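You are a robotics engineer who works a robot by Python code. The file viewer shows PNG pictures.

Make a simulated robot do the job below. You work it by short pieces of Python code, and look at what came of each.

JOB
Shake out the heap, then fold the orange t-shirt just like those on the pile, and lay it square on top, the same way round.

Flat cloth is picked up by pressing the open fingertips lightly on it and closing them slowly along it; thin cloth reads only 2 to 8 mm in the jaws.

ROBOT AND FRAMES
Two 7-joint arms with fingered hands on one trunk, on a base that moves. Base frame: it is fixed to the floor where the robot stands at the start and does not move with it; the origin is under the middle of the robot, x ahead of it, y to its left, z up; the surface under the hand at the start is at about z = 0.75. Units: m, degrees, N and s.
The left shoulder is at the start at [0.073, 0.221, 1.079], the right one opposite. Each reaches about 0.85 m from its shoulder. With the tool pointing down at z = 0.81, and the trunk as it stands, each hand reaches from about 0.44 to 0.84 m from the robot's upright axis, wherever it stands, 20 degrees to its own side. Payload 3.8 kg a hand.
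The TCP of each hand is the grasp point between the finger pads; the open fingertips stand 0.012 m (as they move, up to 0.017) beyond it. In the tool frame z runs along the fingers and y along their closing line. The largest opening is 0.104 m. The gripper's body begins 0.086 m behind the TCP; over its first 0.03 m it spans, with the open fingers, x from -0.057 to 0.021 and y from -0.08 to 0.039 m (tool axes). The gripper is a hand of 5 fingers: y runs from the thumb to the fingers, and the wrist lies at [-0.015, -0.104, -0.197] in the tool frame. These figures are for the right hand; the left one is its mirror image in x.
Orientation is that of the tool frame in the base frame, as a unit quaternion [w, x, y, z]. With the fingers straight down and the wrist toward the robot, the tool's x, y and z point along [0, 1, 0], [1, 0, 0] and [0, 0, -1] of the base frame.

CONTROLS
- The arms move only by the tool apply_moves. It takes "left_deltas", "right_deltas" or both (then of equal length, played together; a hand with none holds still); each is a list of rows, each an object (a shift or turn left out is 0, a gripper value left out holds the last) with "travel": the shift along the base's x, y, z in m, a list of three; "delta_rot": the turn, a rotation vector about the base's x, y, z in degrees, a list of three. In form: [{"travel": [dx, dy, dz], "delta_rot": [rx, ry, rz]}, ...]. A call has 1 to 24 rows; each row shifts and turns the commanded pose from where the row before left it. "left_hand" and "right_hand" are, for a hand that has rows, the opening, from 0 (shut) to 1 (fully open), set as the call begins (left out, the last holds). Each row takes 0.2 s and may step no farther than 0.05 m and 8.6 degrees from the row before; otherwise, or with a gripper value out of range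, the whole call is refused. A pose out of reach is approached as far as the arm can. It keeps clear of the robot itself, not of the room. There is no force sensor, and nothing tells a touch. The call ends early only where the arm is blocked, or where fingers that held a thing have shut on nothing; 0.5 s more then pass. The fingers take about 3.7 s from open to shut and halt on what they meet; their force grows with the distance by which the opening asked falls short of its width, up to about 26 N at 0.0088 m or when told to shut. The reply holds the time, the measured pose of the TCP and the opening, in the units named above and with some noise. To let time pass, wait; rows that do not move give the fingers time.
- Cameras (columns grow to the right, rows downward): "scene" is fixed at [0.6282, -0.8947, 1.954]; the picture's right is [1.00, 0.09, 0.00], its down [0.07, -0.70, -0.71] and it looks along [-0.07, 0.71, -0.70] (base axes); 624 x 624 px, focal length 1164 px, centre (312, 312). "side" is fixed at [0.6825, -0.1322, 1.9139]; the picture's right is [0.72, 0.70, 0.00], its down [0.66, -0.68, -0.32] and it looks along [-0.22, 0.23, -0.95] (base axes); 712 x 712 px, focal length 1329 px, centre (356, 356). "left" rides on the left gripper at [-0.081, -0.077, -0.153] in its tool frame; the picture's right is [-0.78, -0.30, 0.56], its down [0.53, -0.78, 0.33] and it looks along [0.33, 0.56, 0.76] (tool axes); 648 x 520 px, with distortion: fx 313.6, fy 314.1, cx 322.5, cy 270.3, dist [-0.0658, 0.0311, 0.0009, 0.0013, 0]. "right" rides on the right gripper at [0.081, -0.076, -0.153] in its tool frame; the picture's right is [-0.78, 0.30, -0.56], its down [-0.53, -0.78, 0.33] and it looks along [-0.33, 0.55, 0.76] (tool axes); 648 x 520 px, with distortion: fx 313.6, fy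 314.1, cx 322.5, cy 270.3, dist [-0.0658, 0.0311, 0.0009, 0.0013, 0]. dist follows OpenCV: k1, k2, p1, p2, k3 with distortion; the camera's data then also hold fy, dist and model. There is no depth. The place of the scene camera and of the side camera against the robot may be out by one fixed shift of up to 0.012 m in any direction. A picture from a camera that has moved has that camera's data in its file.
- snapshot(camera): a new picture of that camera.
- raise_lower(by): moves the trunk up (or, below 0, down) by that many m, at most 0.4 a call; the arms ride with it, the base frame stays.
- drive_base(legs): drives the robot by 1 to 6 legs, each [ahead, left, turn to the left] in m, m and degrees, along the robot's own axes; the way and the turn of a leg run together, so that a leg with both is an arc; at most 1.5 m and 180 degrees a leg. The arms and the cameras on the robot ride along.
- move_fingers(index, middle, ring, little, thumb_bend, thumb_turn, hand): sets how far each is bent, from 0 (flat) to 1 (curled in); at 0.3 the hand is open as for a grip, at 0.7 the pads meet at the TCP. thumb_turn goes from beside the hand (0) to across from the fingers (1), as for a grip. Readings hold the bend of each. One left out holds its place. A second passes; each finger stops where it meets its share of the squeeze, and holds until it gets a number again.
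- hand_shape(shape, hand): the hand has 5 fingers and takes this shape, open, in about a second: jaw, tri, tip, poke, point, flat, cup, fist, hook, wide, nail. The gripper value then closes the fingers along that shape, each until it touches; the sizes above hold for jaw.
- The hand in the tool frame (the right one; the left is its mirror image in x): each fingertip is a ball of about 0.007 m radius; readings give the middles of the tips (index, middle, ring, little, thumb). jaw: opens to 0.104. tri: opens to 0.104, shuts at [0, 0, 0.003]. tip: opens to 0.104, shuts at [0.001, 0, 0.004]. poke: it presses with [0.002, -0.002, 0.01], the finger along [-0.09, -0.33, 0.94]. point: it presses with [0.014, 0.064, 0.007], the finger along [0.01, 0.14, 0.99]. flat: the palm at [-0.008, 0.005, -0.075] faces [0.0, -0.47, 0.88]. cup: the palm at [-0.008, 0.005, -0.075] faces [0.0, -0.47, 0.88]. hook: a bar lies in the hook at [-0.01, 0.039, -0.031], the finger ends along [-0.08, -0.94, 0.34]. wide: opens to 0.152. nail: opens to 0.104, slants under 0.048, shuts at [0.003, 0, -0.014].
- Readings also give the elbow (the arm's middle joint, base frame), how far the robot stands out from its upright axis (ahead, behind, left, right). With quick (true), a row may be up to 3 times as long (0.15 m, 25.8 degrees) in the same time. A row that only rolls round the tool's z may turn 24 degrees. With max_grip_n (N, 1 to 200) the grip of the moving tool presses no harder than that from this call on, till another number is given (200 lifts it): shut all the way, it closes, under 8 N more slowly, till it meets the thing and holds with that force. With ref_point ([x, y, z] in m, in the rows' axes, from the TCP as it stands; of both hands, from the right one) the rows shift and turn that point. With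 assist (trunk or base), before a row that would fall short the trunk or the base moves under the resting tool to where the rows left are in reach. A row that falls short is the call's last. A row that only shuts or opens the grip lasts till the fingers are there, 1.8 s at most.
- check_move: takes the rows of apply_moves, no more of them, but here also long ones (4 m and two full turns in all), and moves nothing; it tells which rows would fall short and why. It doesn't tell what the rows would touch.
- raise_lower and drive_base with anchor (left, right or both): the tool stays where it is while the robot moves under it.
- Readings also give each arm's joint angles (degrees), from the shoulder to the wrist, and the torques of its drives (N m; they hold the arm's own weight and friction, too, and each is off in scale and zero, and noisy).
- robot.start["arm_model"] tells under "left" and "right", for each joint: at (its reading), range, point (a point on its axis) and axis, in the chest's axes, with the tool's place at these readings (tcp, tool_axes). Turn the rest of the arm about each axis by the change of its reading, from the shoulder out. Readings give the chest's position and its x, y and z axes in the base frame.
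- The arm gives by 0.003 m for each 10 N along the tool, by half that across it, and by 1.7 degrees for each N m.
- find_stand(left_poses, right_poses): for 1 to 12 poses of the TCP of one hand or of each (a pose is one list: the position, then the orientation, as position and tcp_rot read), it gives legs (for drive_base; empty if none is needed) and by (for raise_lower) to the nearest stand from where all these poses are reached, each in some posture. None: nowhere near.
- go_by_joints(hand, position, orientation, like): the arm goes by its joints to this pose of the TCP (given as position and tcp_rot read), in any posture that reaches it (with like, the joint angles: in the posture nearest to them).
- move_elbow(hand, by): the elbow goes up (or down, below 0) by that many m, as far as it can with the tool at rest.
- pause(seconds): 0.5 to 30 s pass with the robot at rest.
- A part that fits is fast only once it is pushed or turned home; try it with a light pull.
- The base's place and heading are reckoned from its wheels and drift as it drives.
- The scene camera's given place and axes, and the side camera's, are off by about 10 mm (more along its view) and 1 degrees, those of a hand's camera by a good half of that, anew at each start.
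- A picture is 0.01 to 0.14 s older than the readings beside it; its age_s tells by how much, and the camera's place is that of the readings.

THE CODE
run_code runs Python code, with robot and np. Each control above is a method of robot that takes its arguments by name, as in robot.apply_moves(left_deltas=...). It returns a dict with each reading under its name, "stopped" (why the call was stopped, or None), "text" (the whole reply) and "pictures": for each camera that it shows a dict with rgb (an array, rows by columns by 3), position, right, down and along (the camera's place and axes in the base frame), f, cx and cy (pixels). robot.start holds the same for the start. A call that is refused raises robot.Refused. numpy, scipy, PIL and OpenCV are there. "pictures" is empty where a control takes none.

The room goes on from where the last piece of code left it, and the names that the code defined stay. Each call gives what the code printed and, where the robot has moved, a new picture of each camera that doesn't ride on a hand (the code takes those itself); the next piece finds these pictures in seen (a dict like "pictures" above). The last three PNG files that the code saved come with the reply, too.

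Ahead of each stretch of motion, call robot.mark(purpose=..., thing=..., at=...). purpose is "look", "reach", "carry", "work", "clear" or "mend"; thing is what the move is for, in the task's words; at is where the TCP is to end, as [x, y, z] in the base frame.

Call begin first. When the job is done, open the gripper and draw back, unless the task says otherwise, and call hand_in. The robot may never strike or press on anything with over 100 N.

Request:
begin()

```text
The code runs in /workdir/runs/start0.
time: 0.0
left_position: [0.4649, 0.2936, 1.0218]
left_tcp_rot: [0.002, 0.708, 0.706, -0.001]
left_finger_gap: 0.1037
left_shape: jaw
left_bend: [0.3, 0.3, 0.3, 0.3, 0.3, 0.97]
left_fingertips: [[-0.0058, 0.0581, 0.0029], [0.0109, 0.0593, 0.004], [0.0277, 0.0602, 0.0002], [0.043, 0.0565, -0.0182], [-0.0004, -0.0585, 0.001]]
left_joint angles: [58.1, 71.2, -13.4, 127.0, 72.6, -97.2, 39.5]
left_joint torques: [7.13, 5.9, 7.16, 0.08, -0.53, 0.51, 0.01]
left_elbow: [0.165, 0.495, 1.0288]
right_position: [0.4794, -0.1255, 1.0338]
right_tcp_rot: [0.0, 0.706, 0.708, -0.004]
right_finger_gap: 0.1037
right_shape: jaw
right_bend: [0.3, 0.3, 0.3, 0.3, 0.3, 0.97]
right_fingertips: [[0.0064, 0.0582, 0.0024], [-0.0118, 0.0588, 0.004], [-0.0275, 0.0587, 0.0001], [-0.0433, 0.0569, -0.0191], [0.0002, -0.0594, 0.002]]
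right_joint angles: [111.0, 51.3, -70.3, 123.1, 73.7, -96.9, 67.5]
right_joint torques: [13.01, -1.38, 7.45, -2.36, -0.68, 0.39, -0.05]
right_elbow: [0.2739, -0.432, 1.1179]
trunk travel left (down, up): [-0.165, 0.292]
robot x, y, heading: [0.0033, 0.0049, 0.0]
stands out: [0.56, 0.32, 0.57, 0.5]
chest position: [0.0345, -0.0001, 1.0879]
chest axes: [[0.9752, 0.0, -0.2212], [0.0, 1.0, 0.0], [0.2212, 0.0, 0.9752]]
at 0 s; pictures: scene, side
```

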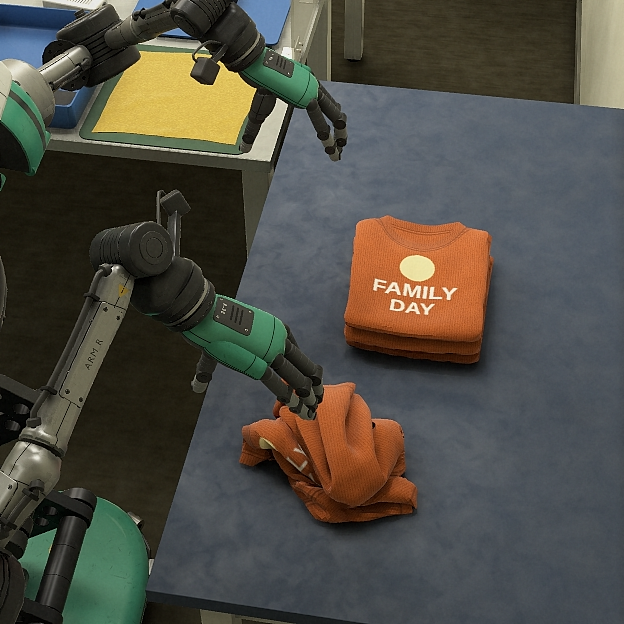

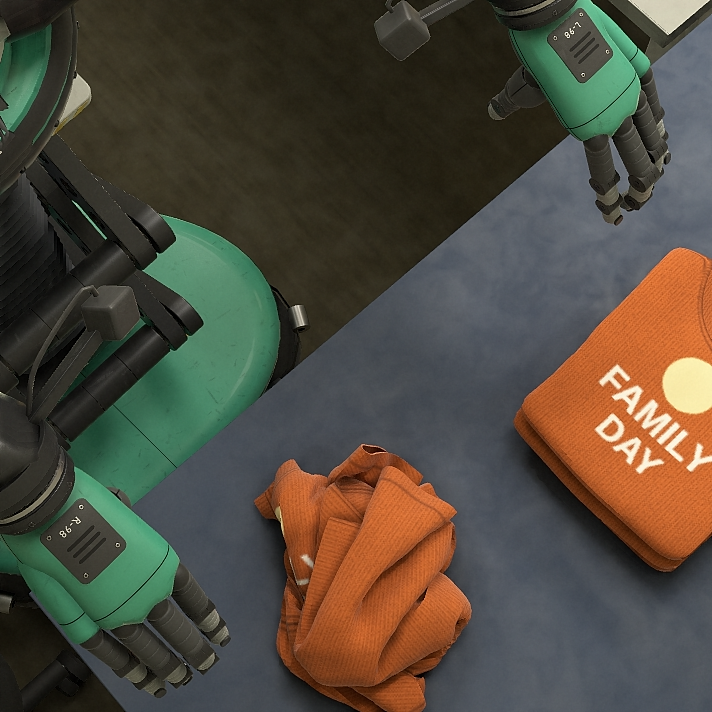

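```python
import numpy as np, cv2, json
from PIL import Image
print(robot.start.keys())
for k,v in robot.start['pictures'].items():
    print(k,{a:b for a,b in v.items() if a!='rgb'})
print(robot.start['arm_model'])
P={}
for c in ['scene','side','left','right']:
    r=robot.snapshot(camera=c)
    P[c]=r['pictures'][c]
    print(c,{a:b for a,b in P[c].items() if a!='rgb'})
    Image.fromarray(P[c]['rgb']).save(f'/workdir/s0_{c}.png')
def up(im,box,s,fn):
    x0,y0,x1,y1=box
    Image.fromarray(im).crop(box).resize((int((x1-x0)*s),int((y1-y0)*s)),Image.LANCZOS).save(fn)
Image.fromarray(P['left']['rgb']).save('a.png');Image.fromarray(P['right']['rgb']).save('b.png')
up(P['scene']['rgb'],(220,190,520,540),3,'c.png')
```

```text
dict_keys(['stopped', 'text', 'time', 'left_position', 'left_tcp_rot', 'left_finger_gap', 'left_shape', 'left_bend', 'left_fingertips', 'left_joint angles', 'left_joint torques', 'left_elbow', 'right_position', 'right_tcp_rot', 'right_finger_gap', 'right_shape', 'right_bend', 'right_fingertips', 'right_joint angles', 'right_joint torques', 'right_elbow', 'trunk travel left (down, up)', 'robot x, y, heading', 'stands out', 'chest position', 'chest axes', 'pictures', 'arm_model'])
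scene {'position': array([ 0.6282, -0.8947,  1.954 ]), 'right': array([0.9957, 0.0926, 0.    ]), 'down': array([ 0.0652, -0.7015, -0.7097]), 'along': array([-0.0657,  0.7067, -0.7045]), 'f': 1164.4, 'cx': 312.0, 'cy': 312.0, 'age_s': 0.029}
right {'position': array([ 0.4037, -0.0436,  1.1862]), 'right': array([ 0.3004, -0.7736,  0.5579]), 'down': array([-0.7778, -0.5372, -0.3263]), 'along': array([ 0.5522, -0.3358, -0.7631]), 'f': 313.6, 'cx': 322.5, 'cy': 270.3, 'fy': 314.1, 'dist': array([-0.0658,  0.0311,  0.0009,  0.0013,  0.    ]), 'model': 'radial', 'age_s': 0.047}
left {'position': array([0.3872, 0.2139, 1.1747]), 'right': array([-0.298 , -0.7774, -0.554 ]), 'down': array([-0.7731,  0.5369, -0.3377]), 'along': array([ 0.56  ,  0.3277, -0.7609]), 'f': 313.6, 'cx': 322.5, 'cy': 270.3, 'fy': 314.1, 'dist': array([-0.0658,  0.0311,  0.0009,  0.0013,  0.    ]), 'model': 'radial', 'age_s': 0.036}
side {'position': array([ 0.6825, -0.1322,  1.9139]), 'right': array([0.7176, 0.6965, 0.    ]), 'down': array([ 0.6597, -0.6797, -0.3207]), 'along': array([-0.2233,  0.2301, -0.9472]), 'f': 1328.6, 'cx': 356.0, 'cy': 356.0, 'age_s': 0.02}
{'left': {'at': [58.09, 71.25, -13.38, 127.02, 72.6, -97.15, 39.48], 'range': [[-66.0, 170.0], [-23.0, 147.0], [-147.0, 147.0], [2.0, 144.0], [-164.0, 164.0], [-115.0, 115.0], [-172.0, 172.0]], 'point': [[0.0397, 0.152, 0.0002], [0.0397, 0.2211, 0.0002], [0.0636, 0.304, -0.0147], [0.1401, 0.4954, -0.0284], [0.2004, 0.4503, 0.0505], [0.2884, 0.3099, 0.1998], [0.3305, 0.3095, 0.1644]], 'axis': [[0.0, -1.0, 0.0], [0.5283, 0.0, 0.849], [-0.2729, -0.9469, 0.1698], [0.6599, -0.3127, -0.6832], [-0.3946, 0.6296, -0.6692], [-0.4129, -0.7722, -0.483], [-0.7653, 0.0066, 0.6436]], 'slides': [False, False, False, False, False, False, False], 'tcp': [0.4343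, 0.2934, 0.031], 'tool_axes': [[0.0048, 1.0, -0.0046], [0.9746, -0.0036, 0.2239], [0.2239, -0.0056, -0.9746]]}, 'right': {'at': [110.98, 51.3, -70.3, 123.13, 73.65, -96.86, 67.52], 'range': [[-66.0, 170.0], [-23.0, 147.0], [-147.0, 147.0], [2.0, 144.0], [-164.0, 164.0], [-115.0, 115.0], [-172.0, 172.0]], 'point': [[0.0397, -0.1521, 0.0002], [0.0397, -0.2211, 0.0002], [0.0908, -0.2895, 0.0198], [0.2268, -0.4316, 0.0827], [0.2666, -0.345, 0.1356], [0.3011, -0.1399, 0.2162], [0.3428, -0.14, 0.1804]], 'axis': [[0.0, -1.0, 0.0], [0.3583, 0.0, -0.9336], [0.5837, -0.7804, 0.224], [-0.5829, -0.2108, 0.7847], [0.1543, 0.9195, 0.3616], [0.6014, -0.3778, 0.704], [0.7598, -0.0018, -0.6501]], 'slides': [False, False, False, False, False, False, False], 'tcp': [0.4455, -0.1255, 0.046], 'tool_axes': [[-0.0019, 1.0, -0.0049], [0.9765, 0.0029, 0.2156], [0.2156, -0.0044, -0.9765]]}}
scene {'position': array([ 0.6282, -0.8947,  1.954 ]), 'right': array([0.9957, 0.0926, 0.    ]), 'down': array([ 0.0652, -0.7015, -0.7097]), 'along': array([-0.0657,  0.7067, -0.7045]), 'f': 1164.4, 'cx': 312.0, 'cy': 312.0, 'age_s': 0.029}
side {'position': array([ 0.6825, -0.1322,  1.9139]), 'right': array([0.7176, 0.6965, 0.    ]), 'down': array([ 0.6597, -0.6797, -0.3207]), 'along': array([-0.2233,  0.2301, -0.9472]), 'f': 1328.6, 'cx': 356.0, 'cy': 356.0, 'age_s': 0.02}
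left {'position': array([0.3872, 0.2139, 1.1747]), 'right': array([-0.298 , -0.7774, -0.554 ]), 'down': array([-0.7731,  0.5369, -0.3377]), 'along': array([ 0.56  ,  0.3277, -0.7609]), 'f': 313.6, 'cx': 322.5, 'cy': 270.3, 'fy': 314.1, 'dist': array([-0.0658,  0.0311,  0.0009,  0.0013,  0.    ]), 'model': 'radial', 'age_s': 0.036}
right {'position': array([ 0.4037, -0.0436,  1.1862]), 'right': array([ 0.3004, -0.7736,  0.5579]), 'down': array([-0.7778, -0.5372, -0.3263]), 'along': array([ 0.5522, -0.3358, -0.7631]), 'f': 313.6, 'cx': 322.5, 'cy': 270.3, 'fy': 314.1, 'dist': array([-0.0658,  0.0311,  0.0009,  0.0013,  0.    ]), 'model': 'radial', 'age_s': 0.047}
at 0 s; pictures: a.png, b.png, c.png
```

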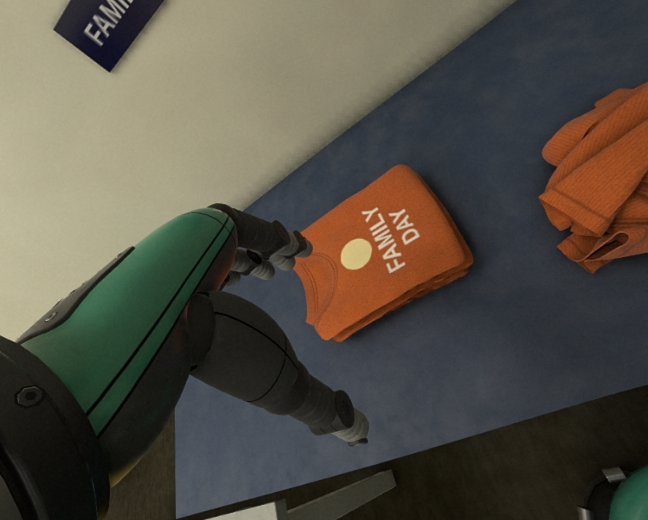

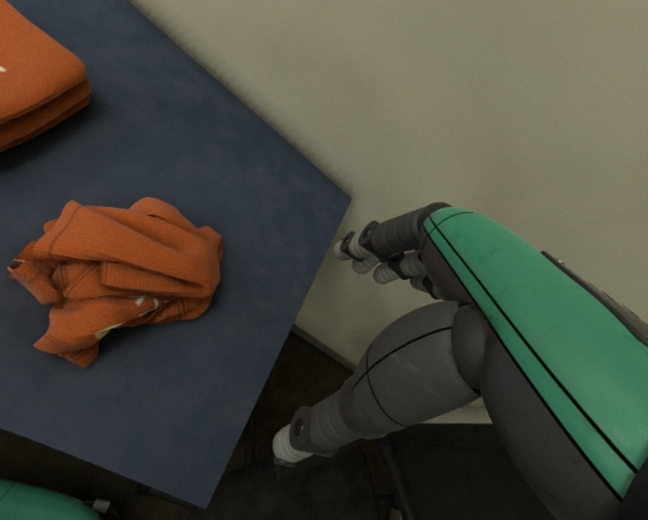

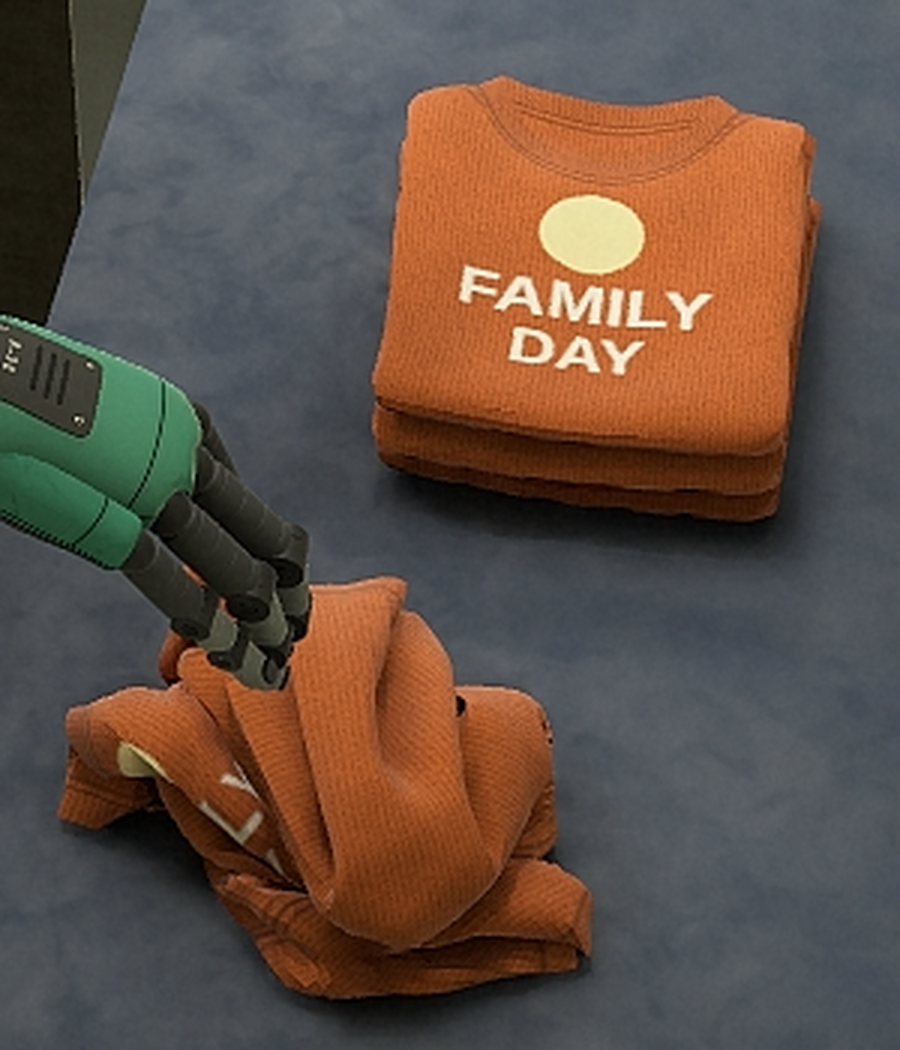

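```python
def KD(c):
    K=np.array([[c['f'],0,c['cx']],[0,c.get('fy',c['f']),c['cy']],[0,0,1.]])
    return K,np.array(c.get('dist',np.zeros(5)),float)
def Rc(c): return np.array([c['right'],c['down'],c['along']],float)
def proj(c,X):
    X=np.atleast_2d(np.array(X,float)); Y=(X-c['position'])@Rc(c).T
    K,D=KD(c); x=Y[:,0]/Y[:,2]; y=Y[:,1]/Y[:,2]; r2=x*x+y*y
    k=1+D[0]*r2+D[1]*r2**2+D[4]*r2**3
    xd=x*k+2*D[2]*x*y+D[3]*(r2+2*x*x); yd=y*k+D[2]*(r2+2*y*y)+2*D[3]*x*y
    uv=np.c_[K[0,0]*xd+K[0,2],K[1,1]*yd+K[1,2]]
    uv[Y[:,2]<=0.01]=-1e4
    return uv
def ray(c,uv):
    K,D=KD(c); p=cv2.undistortPoints(np.array(uv,float).reshape(-1,1,2),K,D).reshape(-1,2)
    d=np.c_[p,np.ones(len(p))]@Rc(c); return d/np.linalg.norm(d,axis=1)[:,None]
def bp(c,uv,z=0.75):
    d=ray(c,uv); t=(z-c['position'][2])/d[:,2]; return c['position']+d*t[:,None]
def tri(obs):
    A=np.zeros((3,3));b=np.zeros(3);L=[]
    for c,uv in obs:
        d=ray(c,uv)[0];M=np.eye(3)-np.outer(d,d);A+=M;b+=M@c['position'];L.append((M,c['position']))
    X=np.linalg.solve(A,b); return X,[round(float(np.linalg.norm(M@(X-p))),4) for M,p in L]
def ortho(c,z=0.75,xr=(0.3,1.15),yr=(-0.55,0.7),s=800,grid=0.1,fn=None):
    # picture: up = +x, left = +y
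    W=int((yr[1]-yr[0])*s);H=int((xr[1]-xr[0])*s)
    yy,xx=np.meshgrid(yr[1]-(np.arange(W)+.5)/s,xr[1]-(np.arange(H)+.5)/s)
    uv=proj(c,np.c_[xx.ravel(),yy.ravel(),np.full(W*H,z)]).astype(np.float32)
    im=cv2.remap(c['rgb'],uv[:,0].reshape(H,W),uv[:,1].reshape(H,W),cv2.INTER_CUBIC)
    im=np.ascontiguousarray(im)
    if grid:
        ov=im.copy()
        for x in np.arange(np.ceil(xr[0]/grid-1e-6)*grid,xr[1],grid):
            v=int((xr[1]-x)*s);cv2.line(ov,(0,v),(W,v),(255,255,255),1);cv2.putText(im,f'{x:.2f}',(2,v-2),0,0.4,(0,255,255),1)
            cv2.putText(ov,f'{x:.2f}',(2,v-2),0,0.4,(0,255,255),1)
        for y in np.arange(np.ceil(yr[0]/grid-1e-6)*grid,yr[1],grid):
            u=int((yr[1]-y)*s);cv2.line(ov,(u,0),(u,H),(255,255,255),1);cv2.putText(im,f'{y:.2f}',(u+2,12),0,0.4,(0,255,255),1)
            cv2.putText(ov,f'{y:.2f}',(u+2,12),0,0.4,(0,255,255),1)
        im=cv2.addWeighted(im,0.75,ov,0.25,0)
    if fn: Image.fromarray(im).save(fn)
    return im
ortho(P['scene'],fn='a.png');ortho(P['left'],fn='b.png');ortho(P['right'],fn='c.png')
print('sun',tri([(P['scene'],(417,267)),(P['side'],(690,385)),(P['left'],(356,254))]))
print('table', bp(P['right'],[(351,198),(207,508)]), bp(P['left'],[(176,518)]),bp(P['scene'],[(146,590),(302,80)]))
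print('corner', tri([(P['right'],(207,508)),(P['scene'],(146,590))]))
```

```text
sun (array([0.65103773, 0.31632432, 0.82848347]), [0.0198, 0.0043, 0.0165])
table [[ 0.92388948 -0.23686239  0.75      ]
 [ 0.34358989 -0.20673107  0.75      ]] [[0.42818388 0.84581474 0.75      ]] [[ 0.36357311 -0.17002474  0.75      ]
 [ 0.44166131  0.91350241  0.75      ]]
corner (array([ 0.35996536, -0.1915763 ,  0.78613658]), [0.0113, 0.0113])
at 0 s; pictures: a.png, b.png, c.png
```

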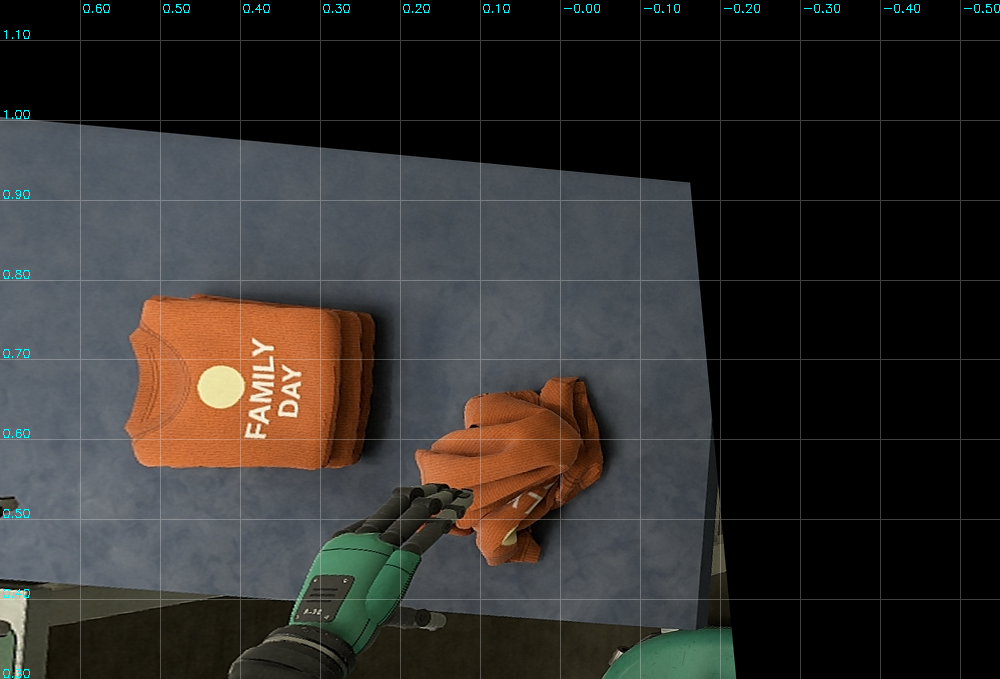

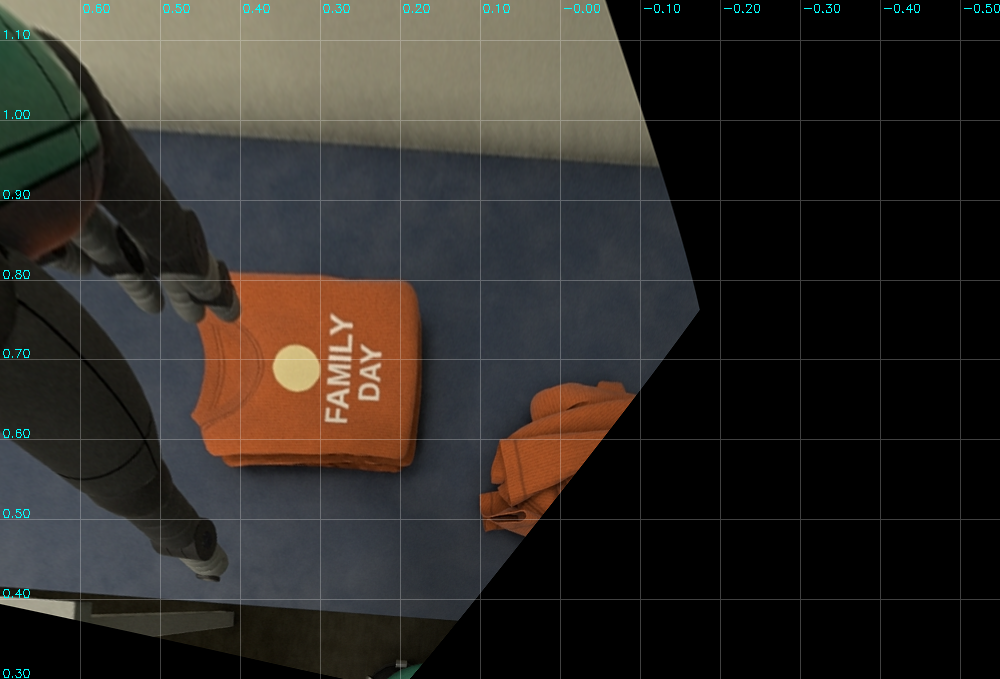

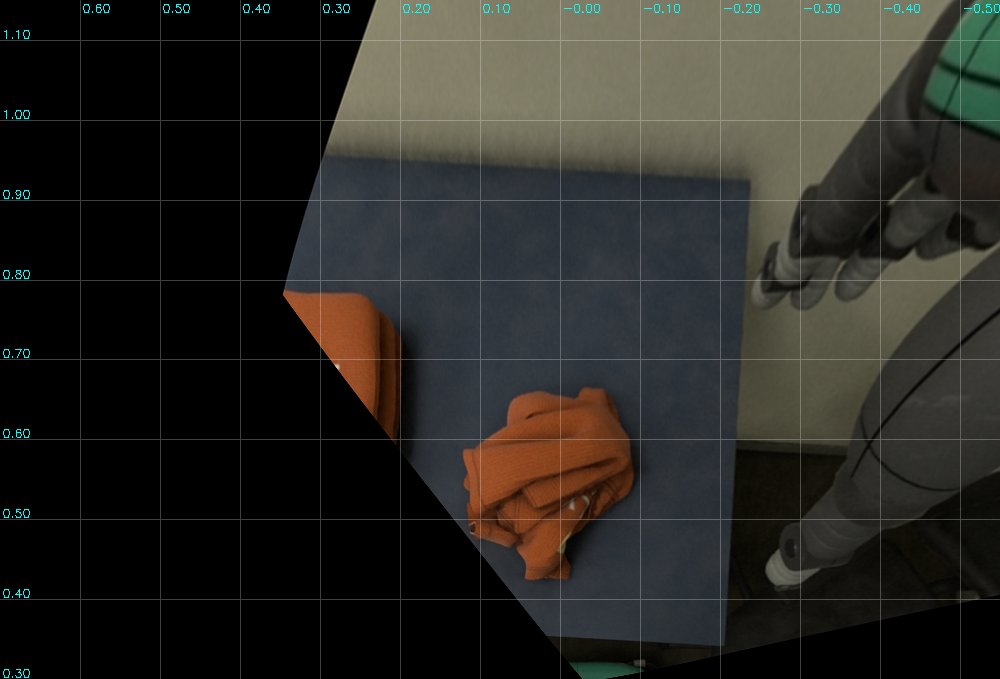

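```python
def avg(cam,n=6):
    L=[robot.snapshot(camera=cam)['pictures'][cam] for i in range(n)]
    c=dict(L[0]); c['rgb']=np.mean([l['rgb'].astype(float) for l in L],0).round().astype(np.uint8)
    for k in ['position','right','down','along']: c[k]=np.mean([l[k] for l in L],0)
    return c
def up(im,box,s,fn,ticks=20,gain=1.0):
    x0,y0,x1,y1=box
    a=np.array(Image.fromarray(im).crop(box).resize((int((x1-x0)*s),int((y1-y0)*s)),Image.LANCZOS))
    a=np.clip(a*gain,0,255).astype(np.uint8).copy()
    if ticks:
        for x in range(int(np.ceil(x0/ticks))*ticks,x1,ticks):
            u=int((x-x0+.5)*s);cv2.line(a,(u,0),(u,8),(0,255,255),1);cv2.putText(a,str(x),(u-10,20),0,0.35,(0,255,255),1)
        for y in range(int(np.ceil(y0/ticks))*ticks,y1,ticks):
            v=int((y-y0+.5)*s);cv2.line(a,(0,v),(8,v),(0,255,255),1);cv2.putText(a,str(y),(10,v+4),0,0.35,(0,255,255),1)
    Image.fromarray(a).save(fn)
P0={c:avg(c) for c in ['scene','side','left','right']}
S0=robot.start
up(P0['side']['rgb'],(240,430,490,712),4,'a.png',gain=1.2)
up(P0['right']['rgb'],(0,180,240,380),4.5,'b.png',gain=1.5)
up(P0['scene']['rgb'],(230,370,430,535),5,'c.png',gain=1.2)
```

```text
at 0 s; pictures: a.png, b.png, c.png
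```

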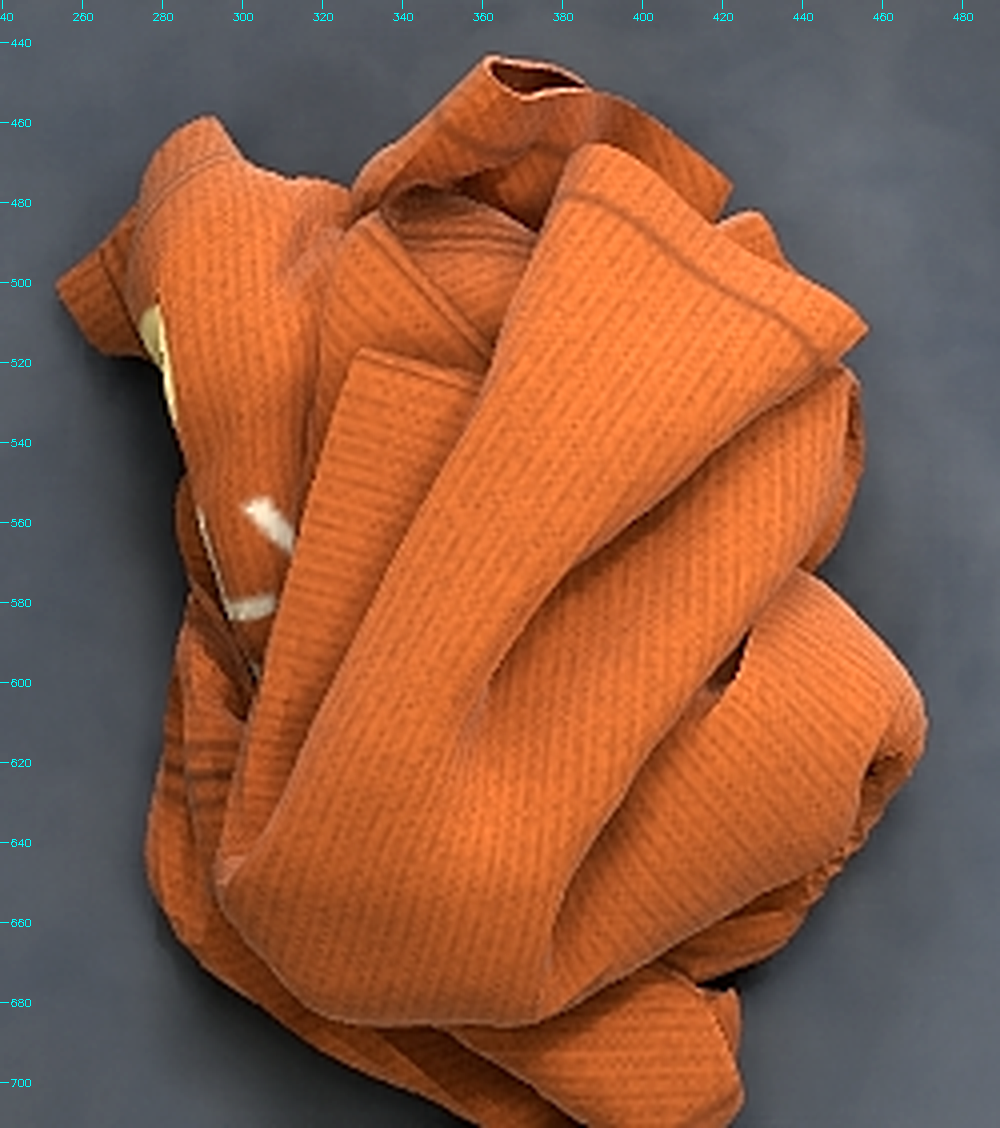

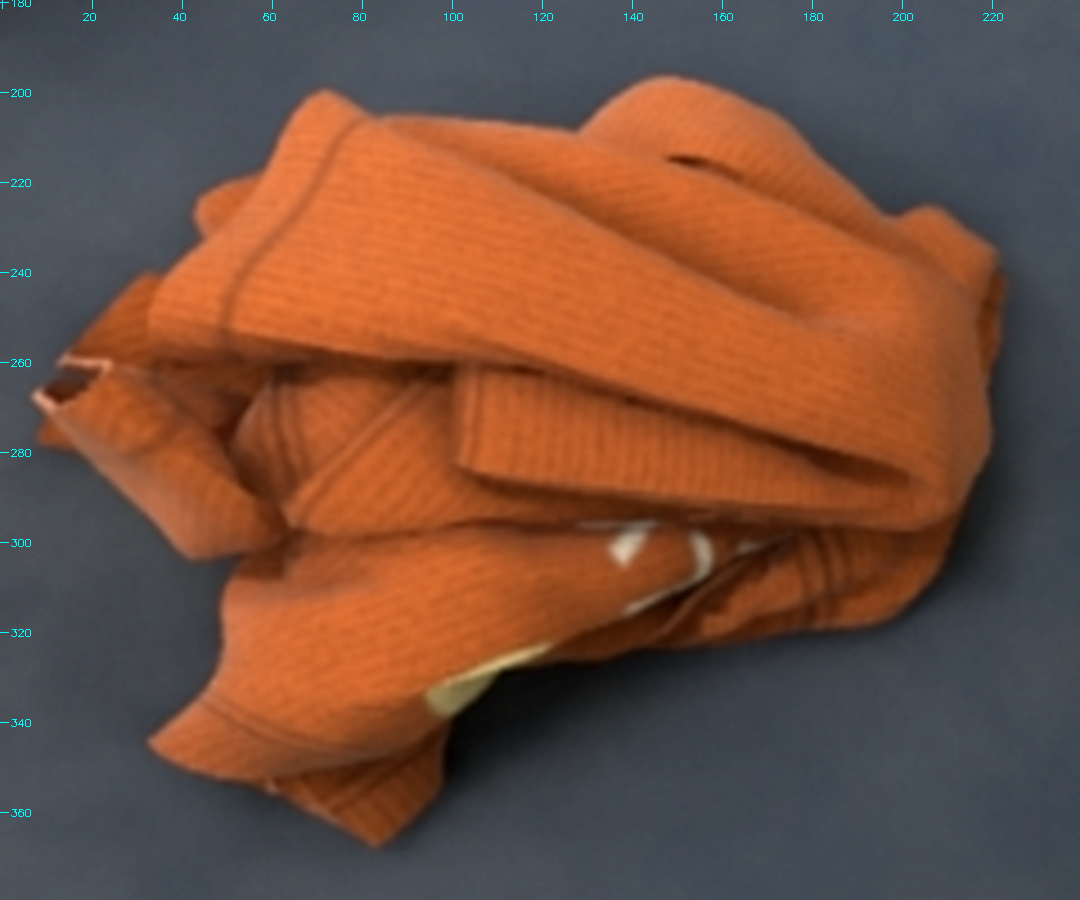

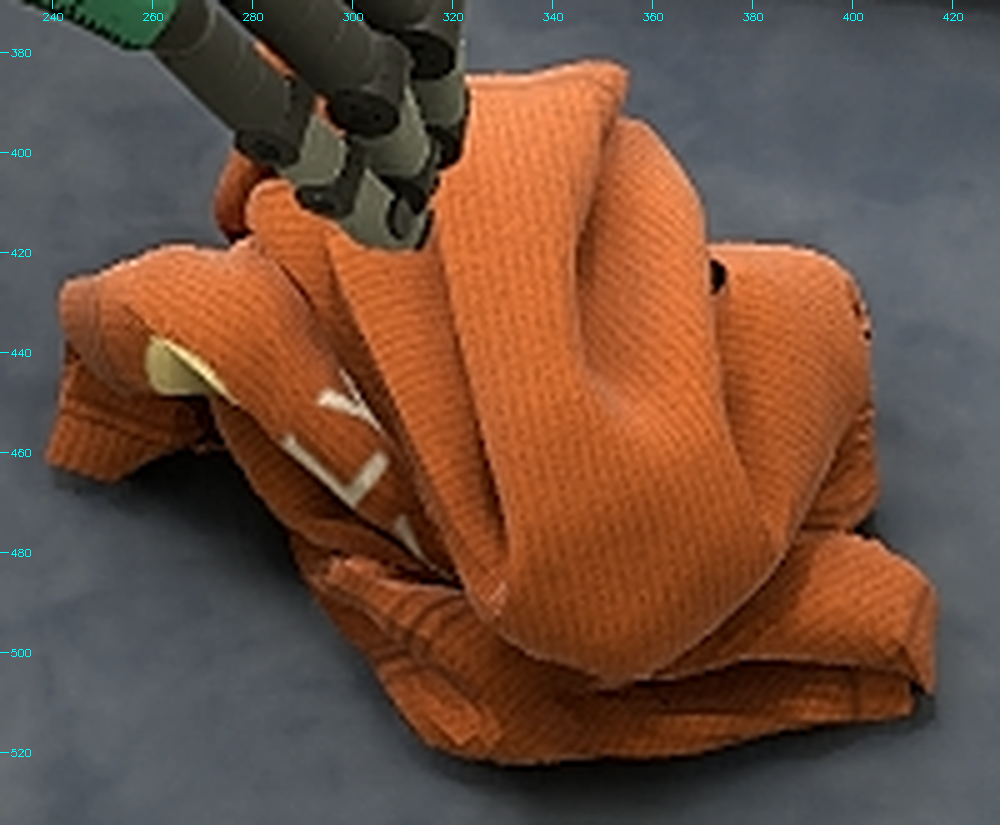

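```python
up(P0['scene']['rgb'],(330,200,510,380),5.5,'a.png',gain=1.3)
up(P0['left']['rgb'],(280,150,490,355),5,'b.png',gain=1.6)
up(P0['side']['rgb'],(500,230,712,590),3,'c.png',gain=1.3)
```

```text
at 0 s; pictures: a.png, b.png, c.png
```

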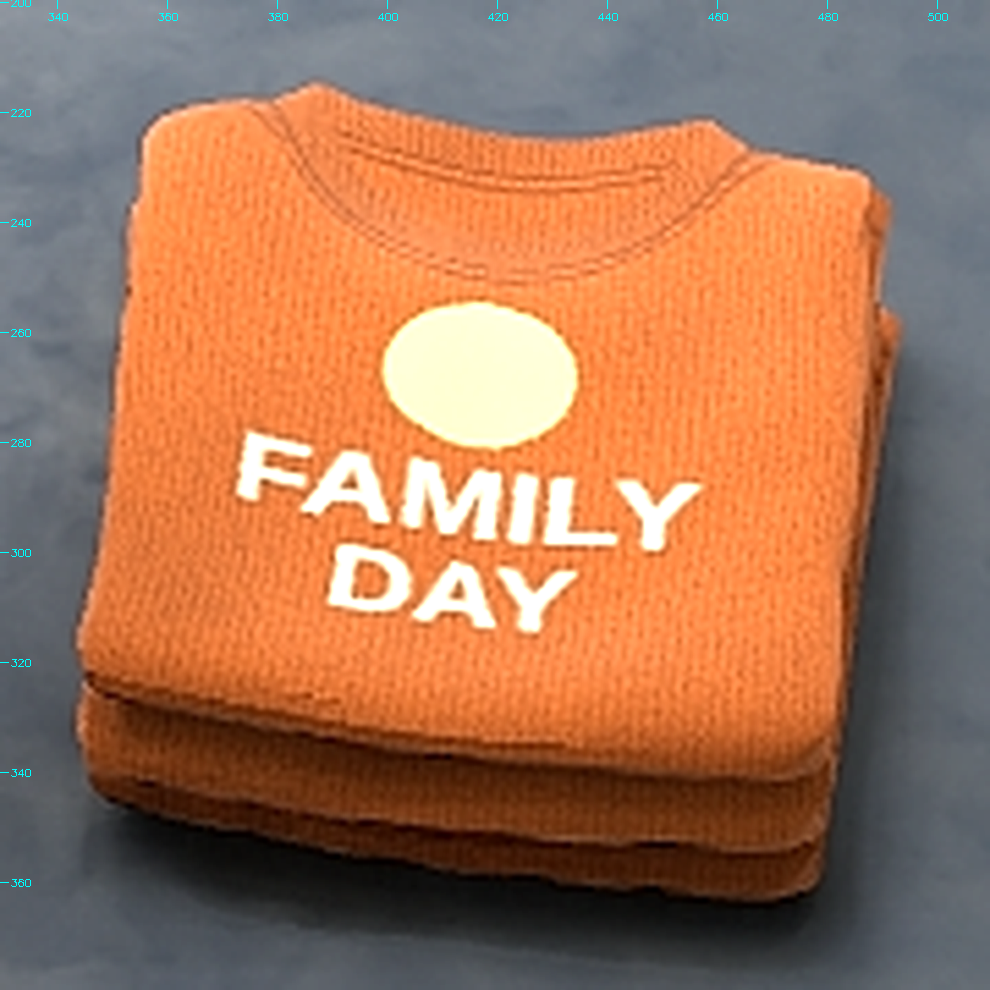

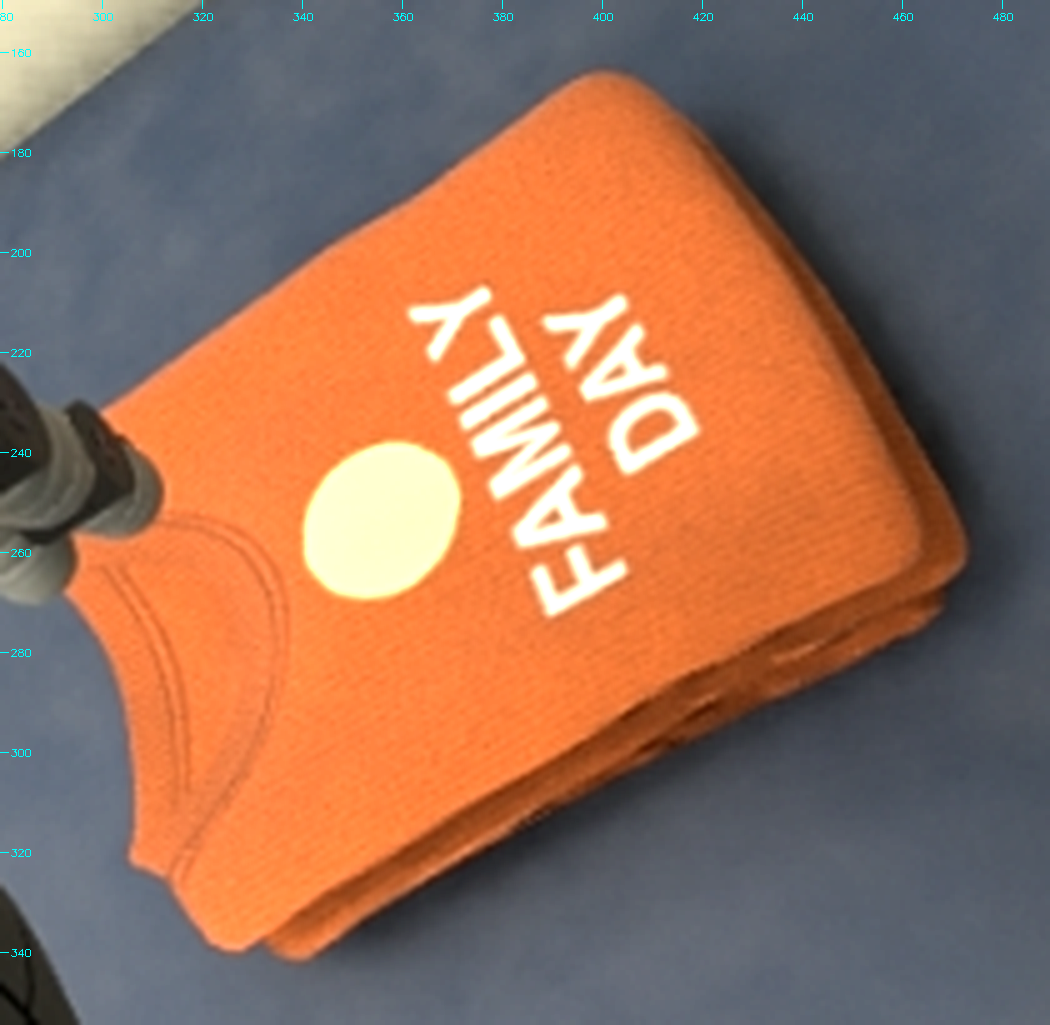

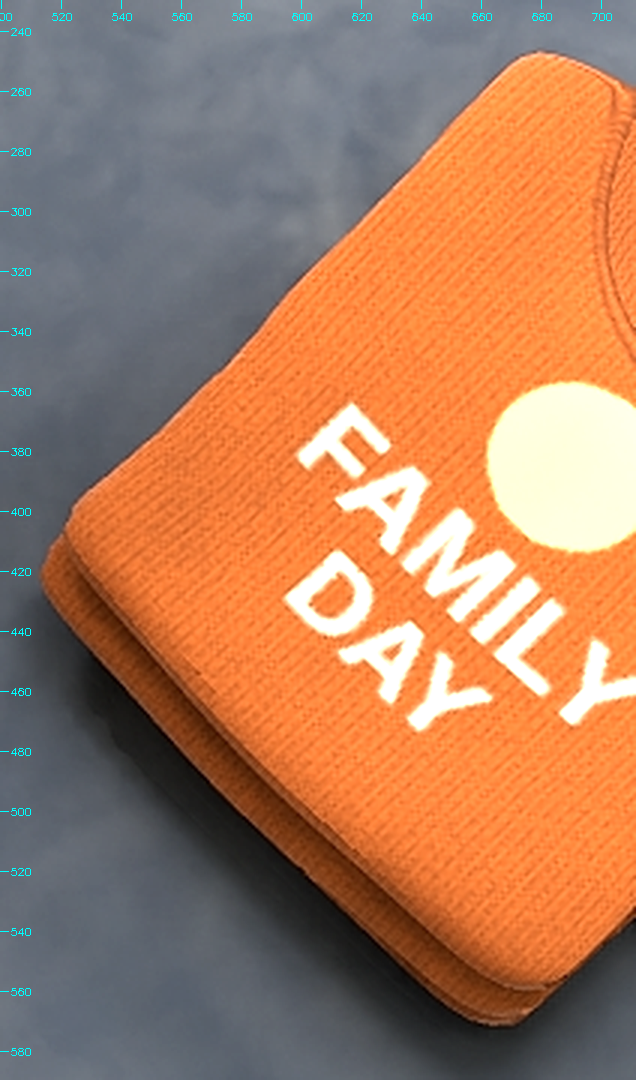

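```python
from scipy.spatial.transform import Rotation as Rot
def q2R(q): return Rot.from_quat([q[1],q[2],q[3],q[0]]).as_matrix()
def R2q(R):
    q=Rot.from_matrix(R).as_quat(); return [q[3],q[0],q[1],q[2]]
def tips(r,h): return np.array(r[h+'_position'])+np.array(r[h+'_fingertips'])@q2R(r[h+'_tcp_rot']).T
def crops(c,centres,half,s,fn,marks=None,gain=1.4):
    out=[]
    for (u,v) in centres:
        x0,y0=int(u-half),int(v-half)
        up(c['rgb'],(x0,y0,x0+2*half,y0+2*half),s,'/tmp/t.png',ticks=10,gain=gain)
        a=np.array(Image.open('/tmp/t.png'))
        if marks is not None:
            for m in marks: cv2.circle(a,(int((m[0]-x0+.5)*s),int((m[1]-y0+.5)*s)),3,(255,0,0),-1)
        out.append(a)
    rows=[np.hstack(out[i:i+2]) if i+1<len(out) else np.hstack([out[i],0*out[i]]) for i in range(0,len(out),2)]
    Image.fromarray(np.vstack(rows)).save(fn)
T=np.vstack([tips(S0,'left'),tips(S0,'right')])
for n,fn in [('scene','a.png'),('side','b.png')]:
    m=proj(P0[n],T); print(n,m.round(1))
    crops(P0[n],[m[1],m[4],m[6],m[9]],35 if n=='scene' else 50,7 if n=='scene' else 5,fn,m)
up(P0['left']['rgb'],(520,70,648,290),4.5,'c.png',gain=1.6)
```

```text
scene [[315.7 178. ]
 [317.8 170.8]
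 [319.7 160.7]
 [317.9 142.1]
 [226.6 169.1]
 [294.2 413.4]
 [293.  428. ]
 [291.3 437.4]
 [287.8 437.3]
 [180.7 409.5]]
side [[597.3 215.5]
 [613.  202.5]
 [629.7 186.3]
 [644.4 158.4]
 [485.8 111.6]
 [211.5 628.1]
 [192.4 649.3]
 [174.1 666.3]
 [150.3 679.6]
 [ 83.4 511.9]]
at 0 s; pictures: t.png, b.png, c.png
```

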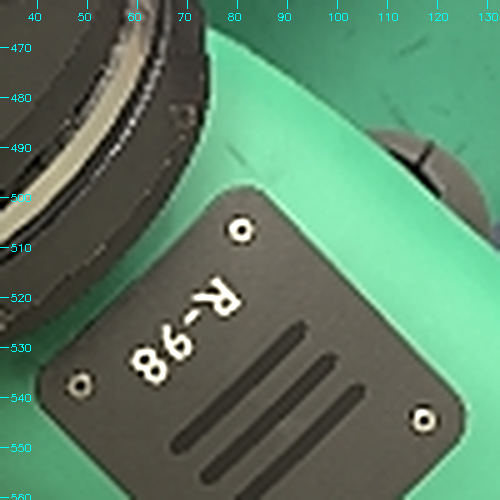

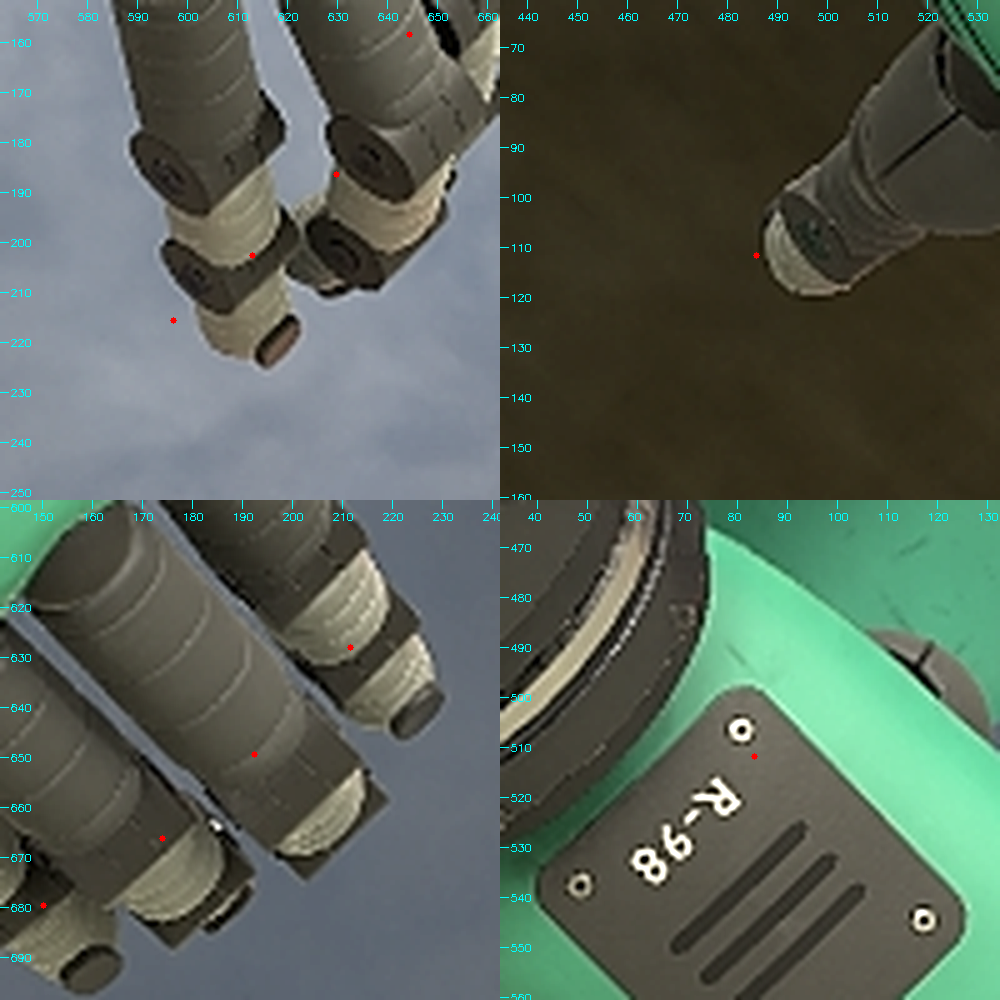

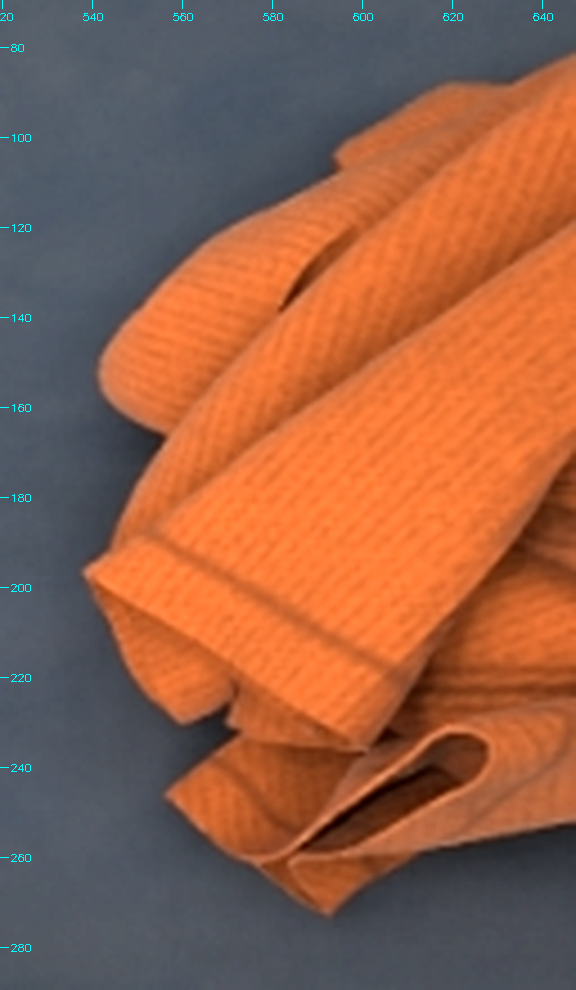

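```python
def crops(c,centres,half,s,fn,marks=None,gain=1.4):
    out=[]
    for (u,v) in centres:
        x0,y0=int(u-half),int(v-half)
        up(c['rgb'],(x0,y0,x0+2*half,y0+2*half),s,'/tmp/t.bmp',ticks=10,gain=gain)
        a=np.array(Image.open('/tmp/t.bmp'))
        if marks is not None:
            for m in marks: cv2.circle(a,(int((m[0]-x0+.5)*s),int((m[1]-y0+.5)*s)),3,(255,0,0),-1)
        out.append(a)
    rows=[np.hstack(out[i:i+2]) if i+1<len(out) else np.hstack([out[i],0*out[i]]) for i in range(0,len(out),2)]
    Image.fromarray(np.vstack(rows)).save(fn)
m=proj(P0['scene'],T)
crops(P0['scene'],[(335,145),(246,145),(305,405),(200,385)],35,7,'a.png',m)
crops(P0['scene'],[(280,65),(235,315),(150,585),(305,85)],30,8,'b.png',m)
mL=proj(P0['left'],T[:5]); mR=proj(P0['right'],T[5:])
crops(P0['left'],[mL[0],mL[4]],40,6,'/tmp/1.bmp',mL);crops(P0['right'],[mR[0],mR[4]],40,6,'/tmp/2.bmp',mR)
Image.fromarray(np.vstack([np.array(Image.open('/tmp/1.bmp')),np.array(Image.open('/tmp/2.bmp'))])).save('c.png')
print(mL,mR)
```

```text
[[305.98688558 251.90219052]
 [288.88713153 264.15066711]
 [268.33680227 273.88466338]
 [235.74356702 281.11491624]
 [358.35580302 430.80484587]] [[339.69735665 251.52781404]
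 [357.81815632 265.78443495]
 [377.19811041 275.6915556 ]
 [411.89879768 280.8665434 ]
 [287.12899724 434.0672863 ]]
at 0 s; pictures: a.png, b.png, c.png
```

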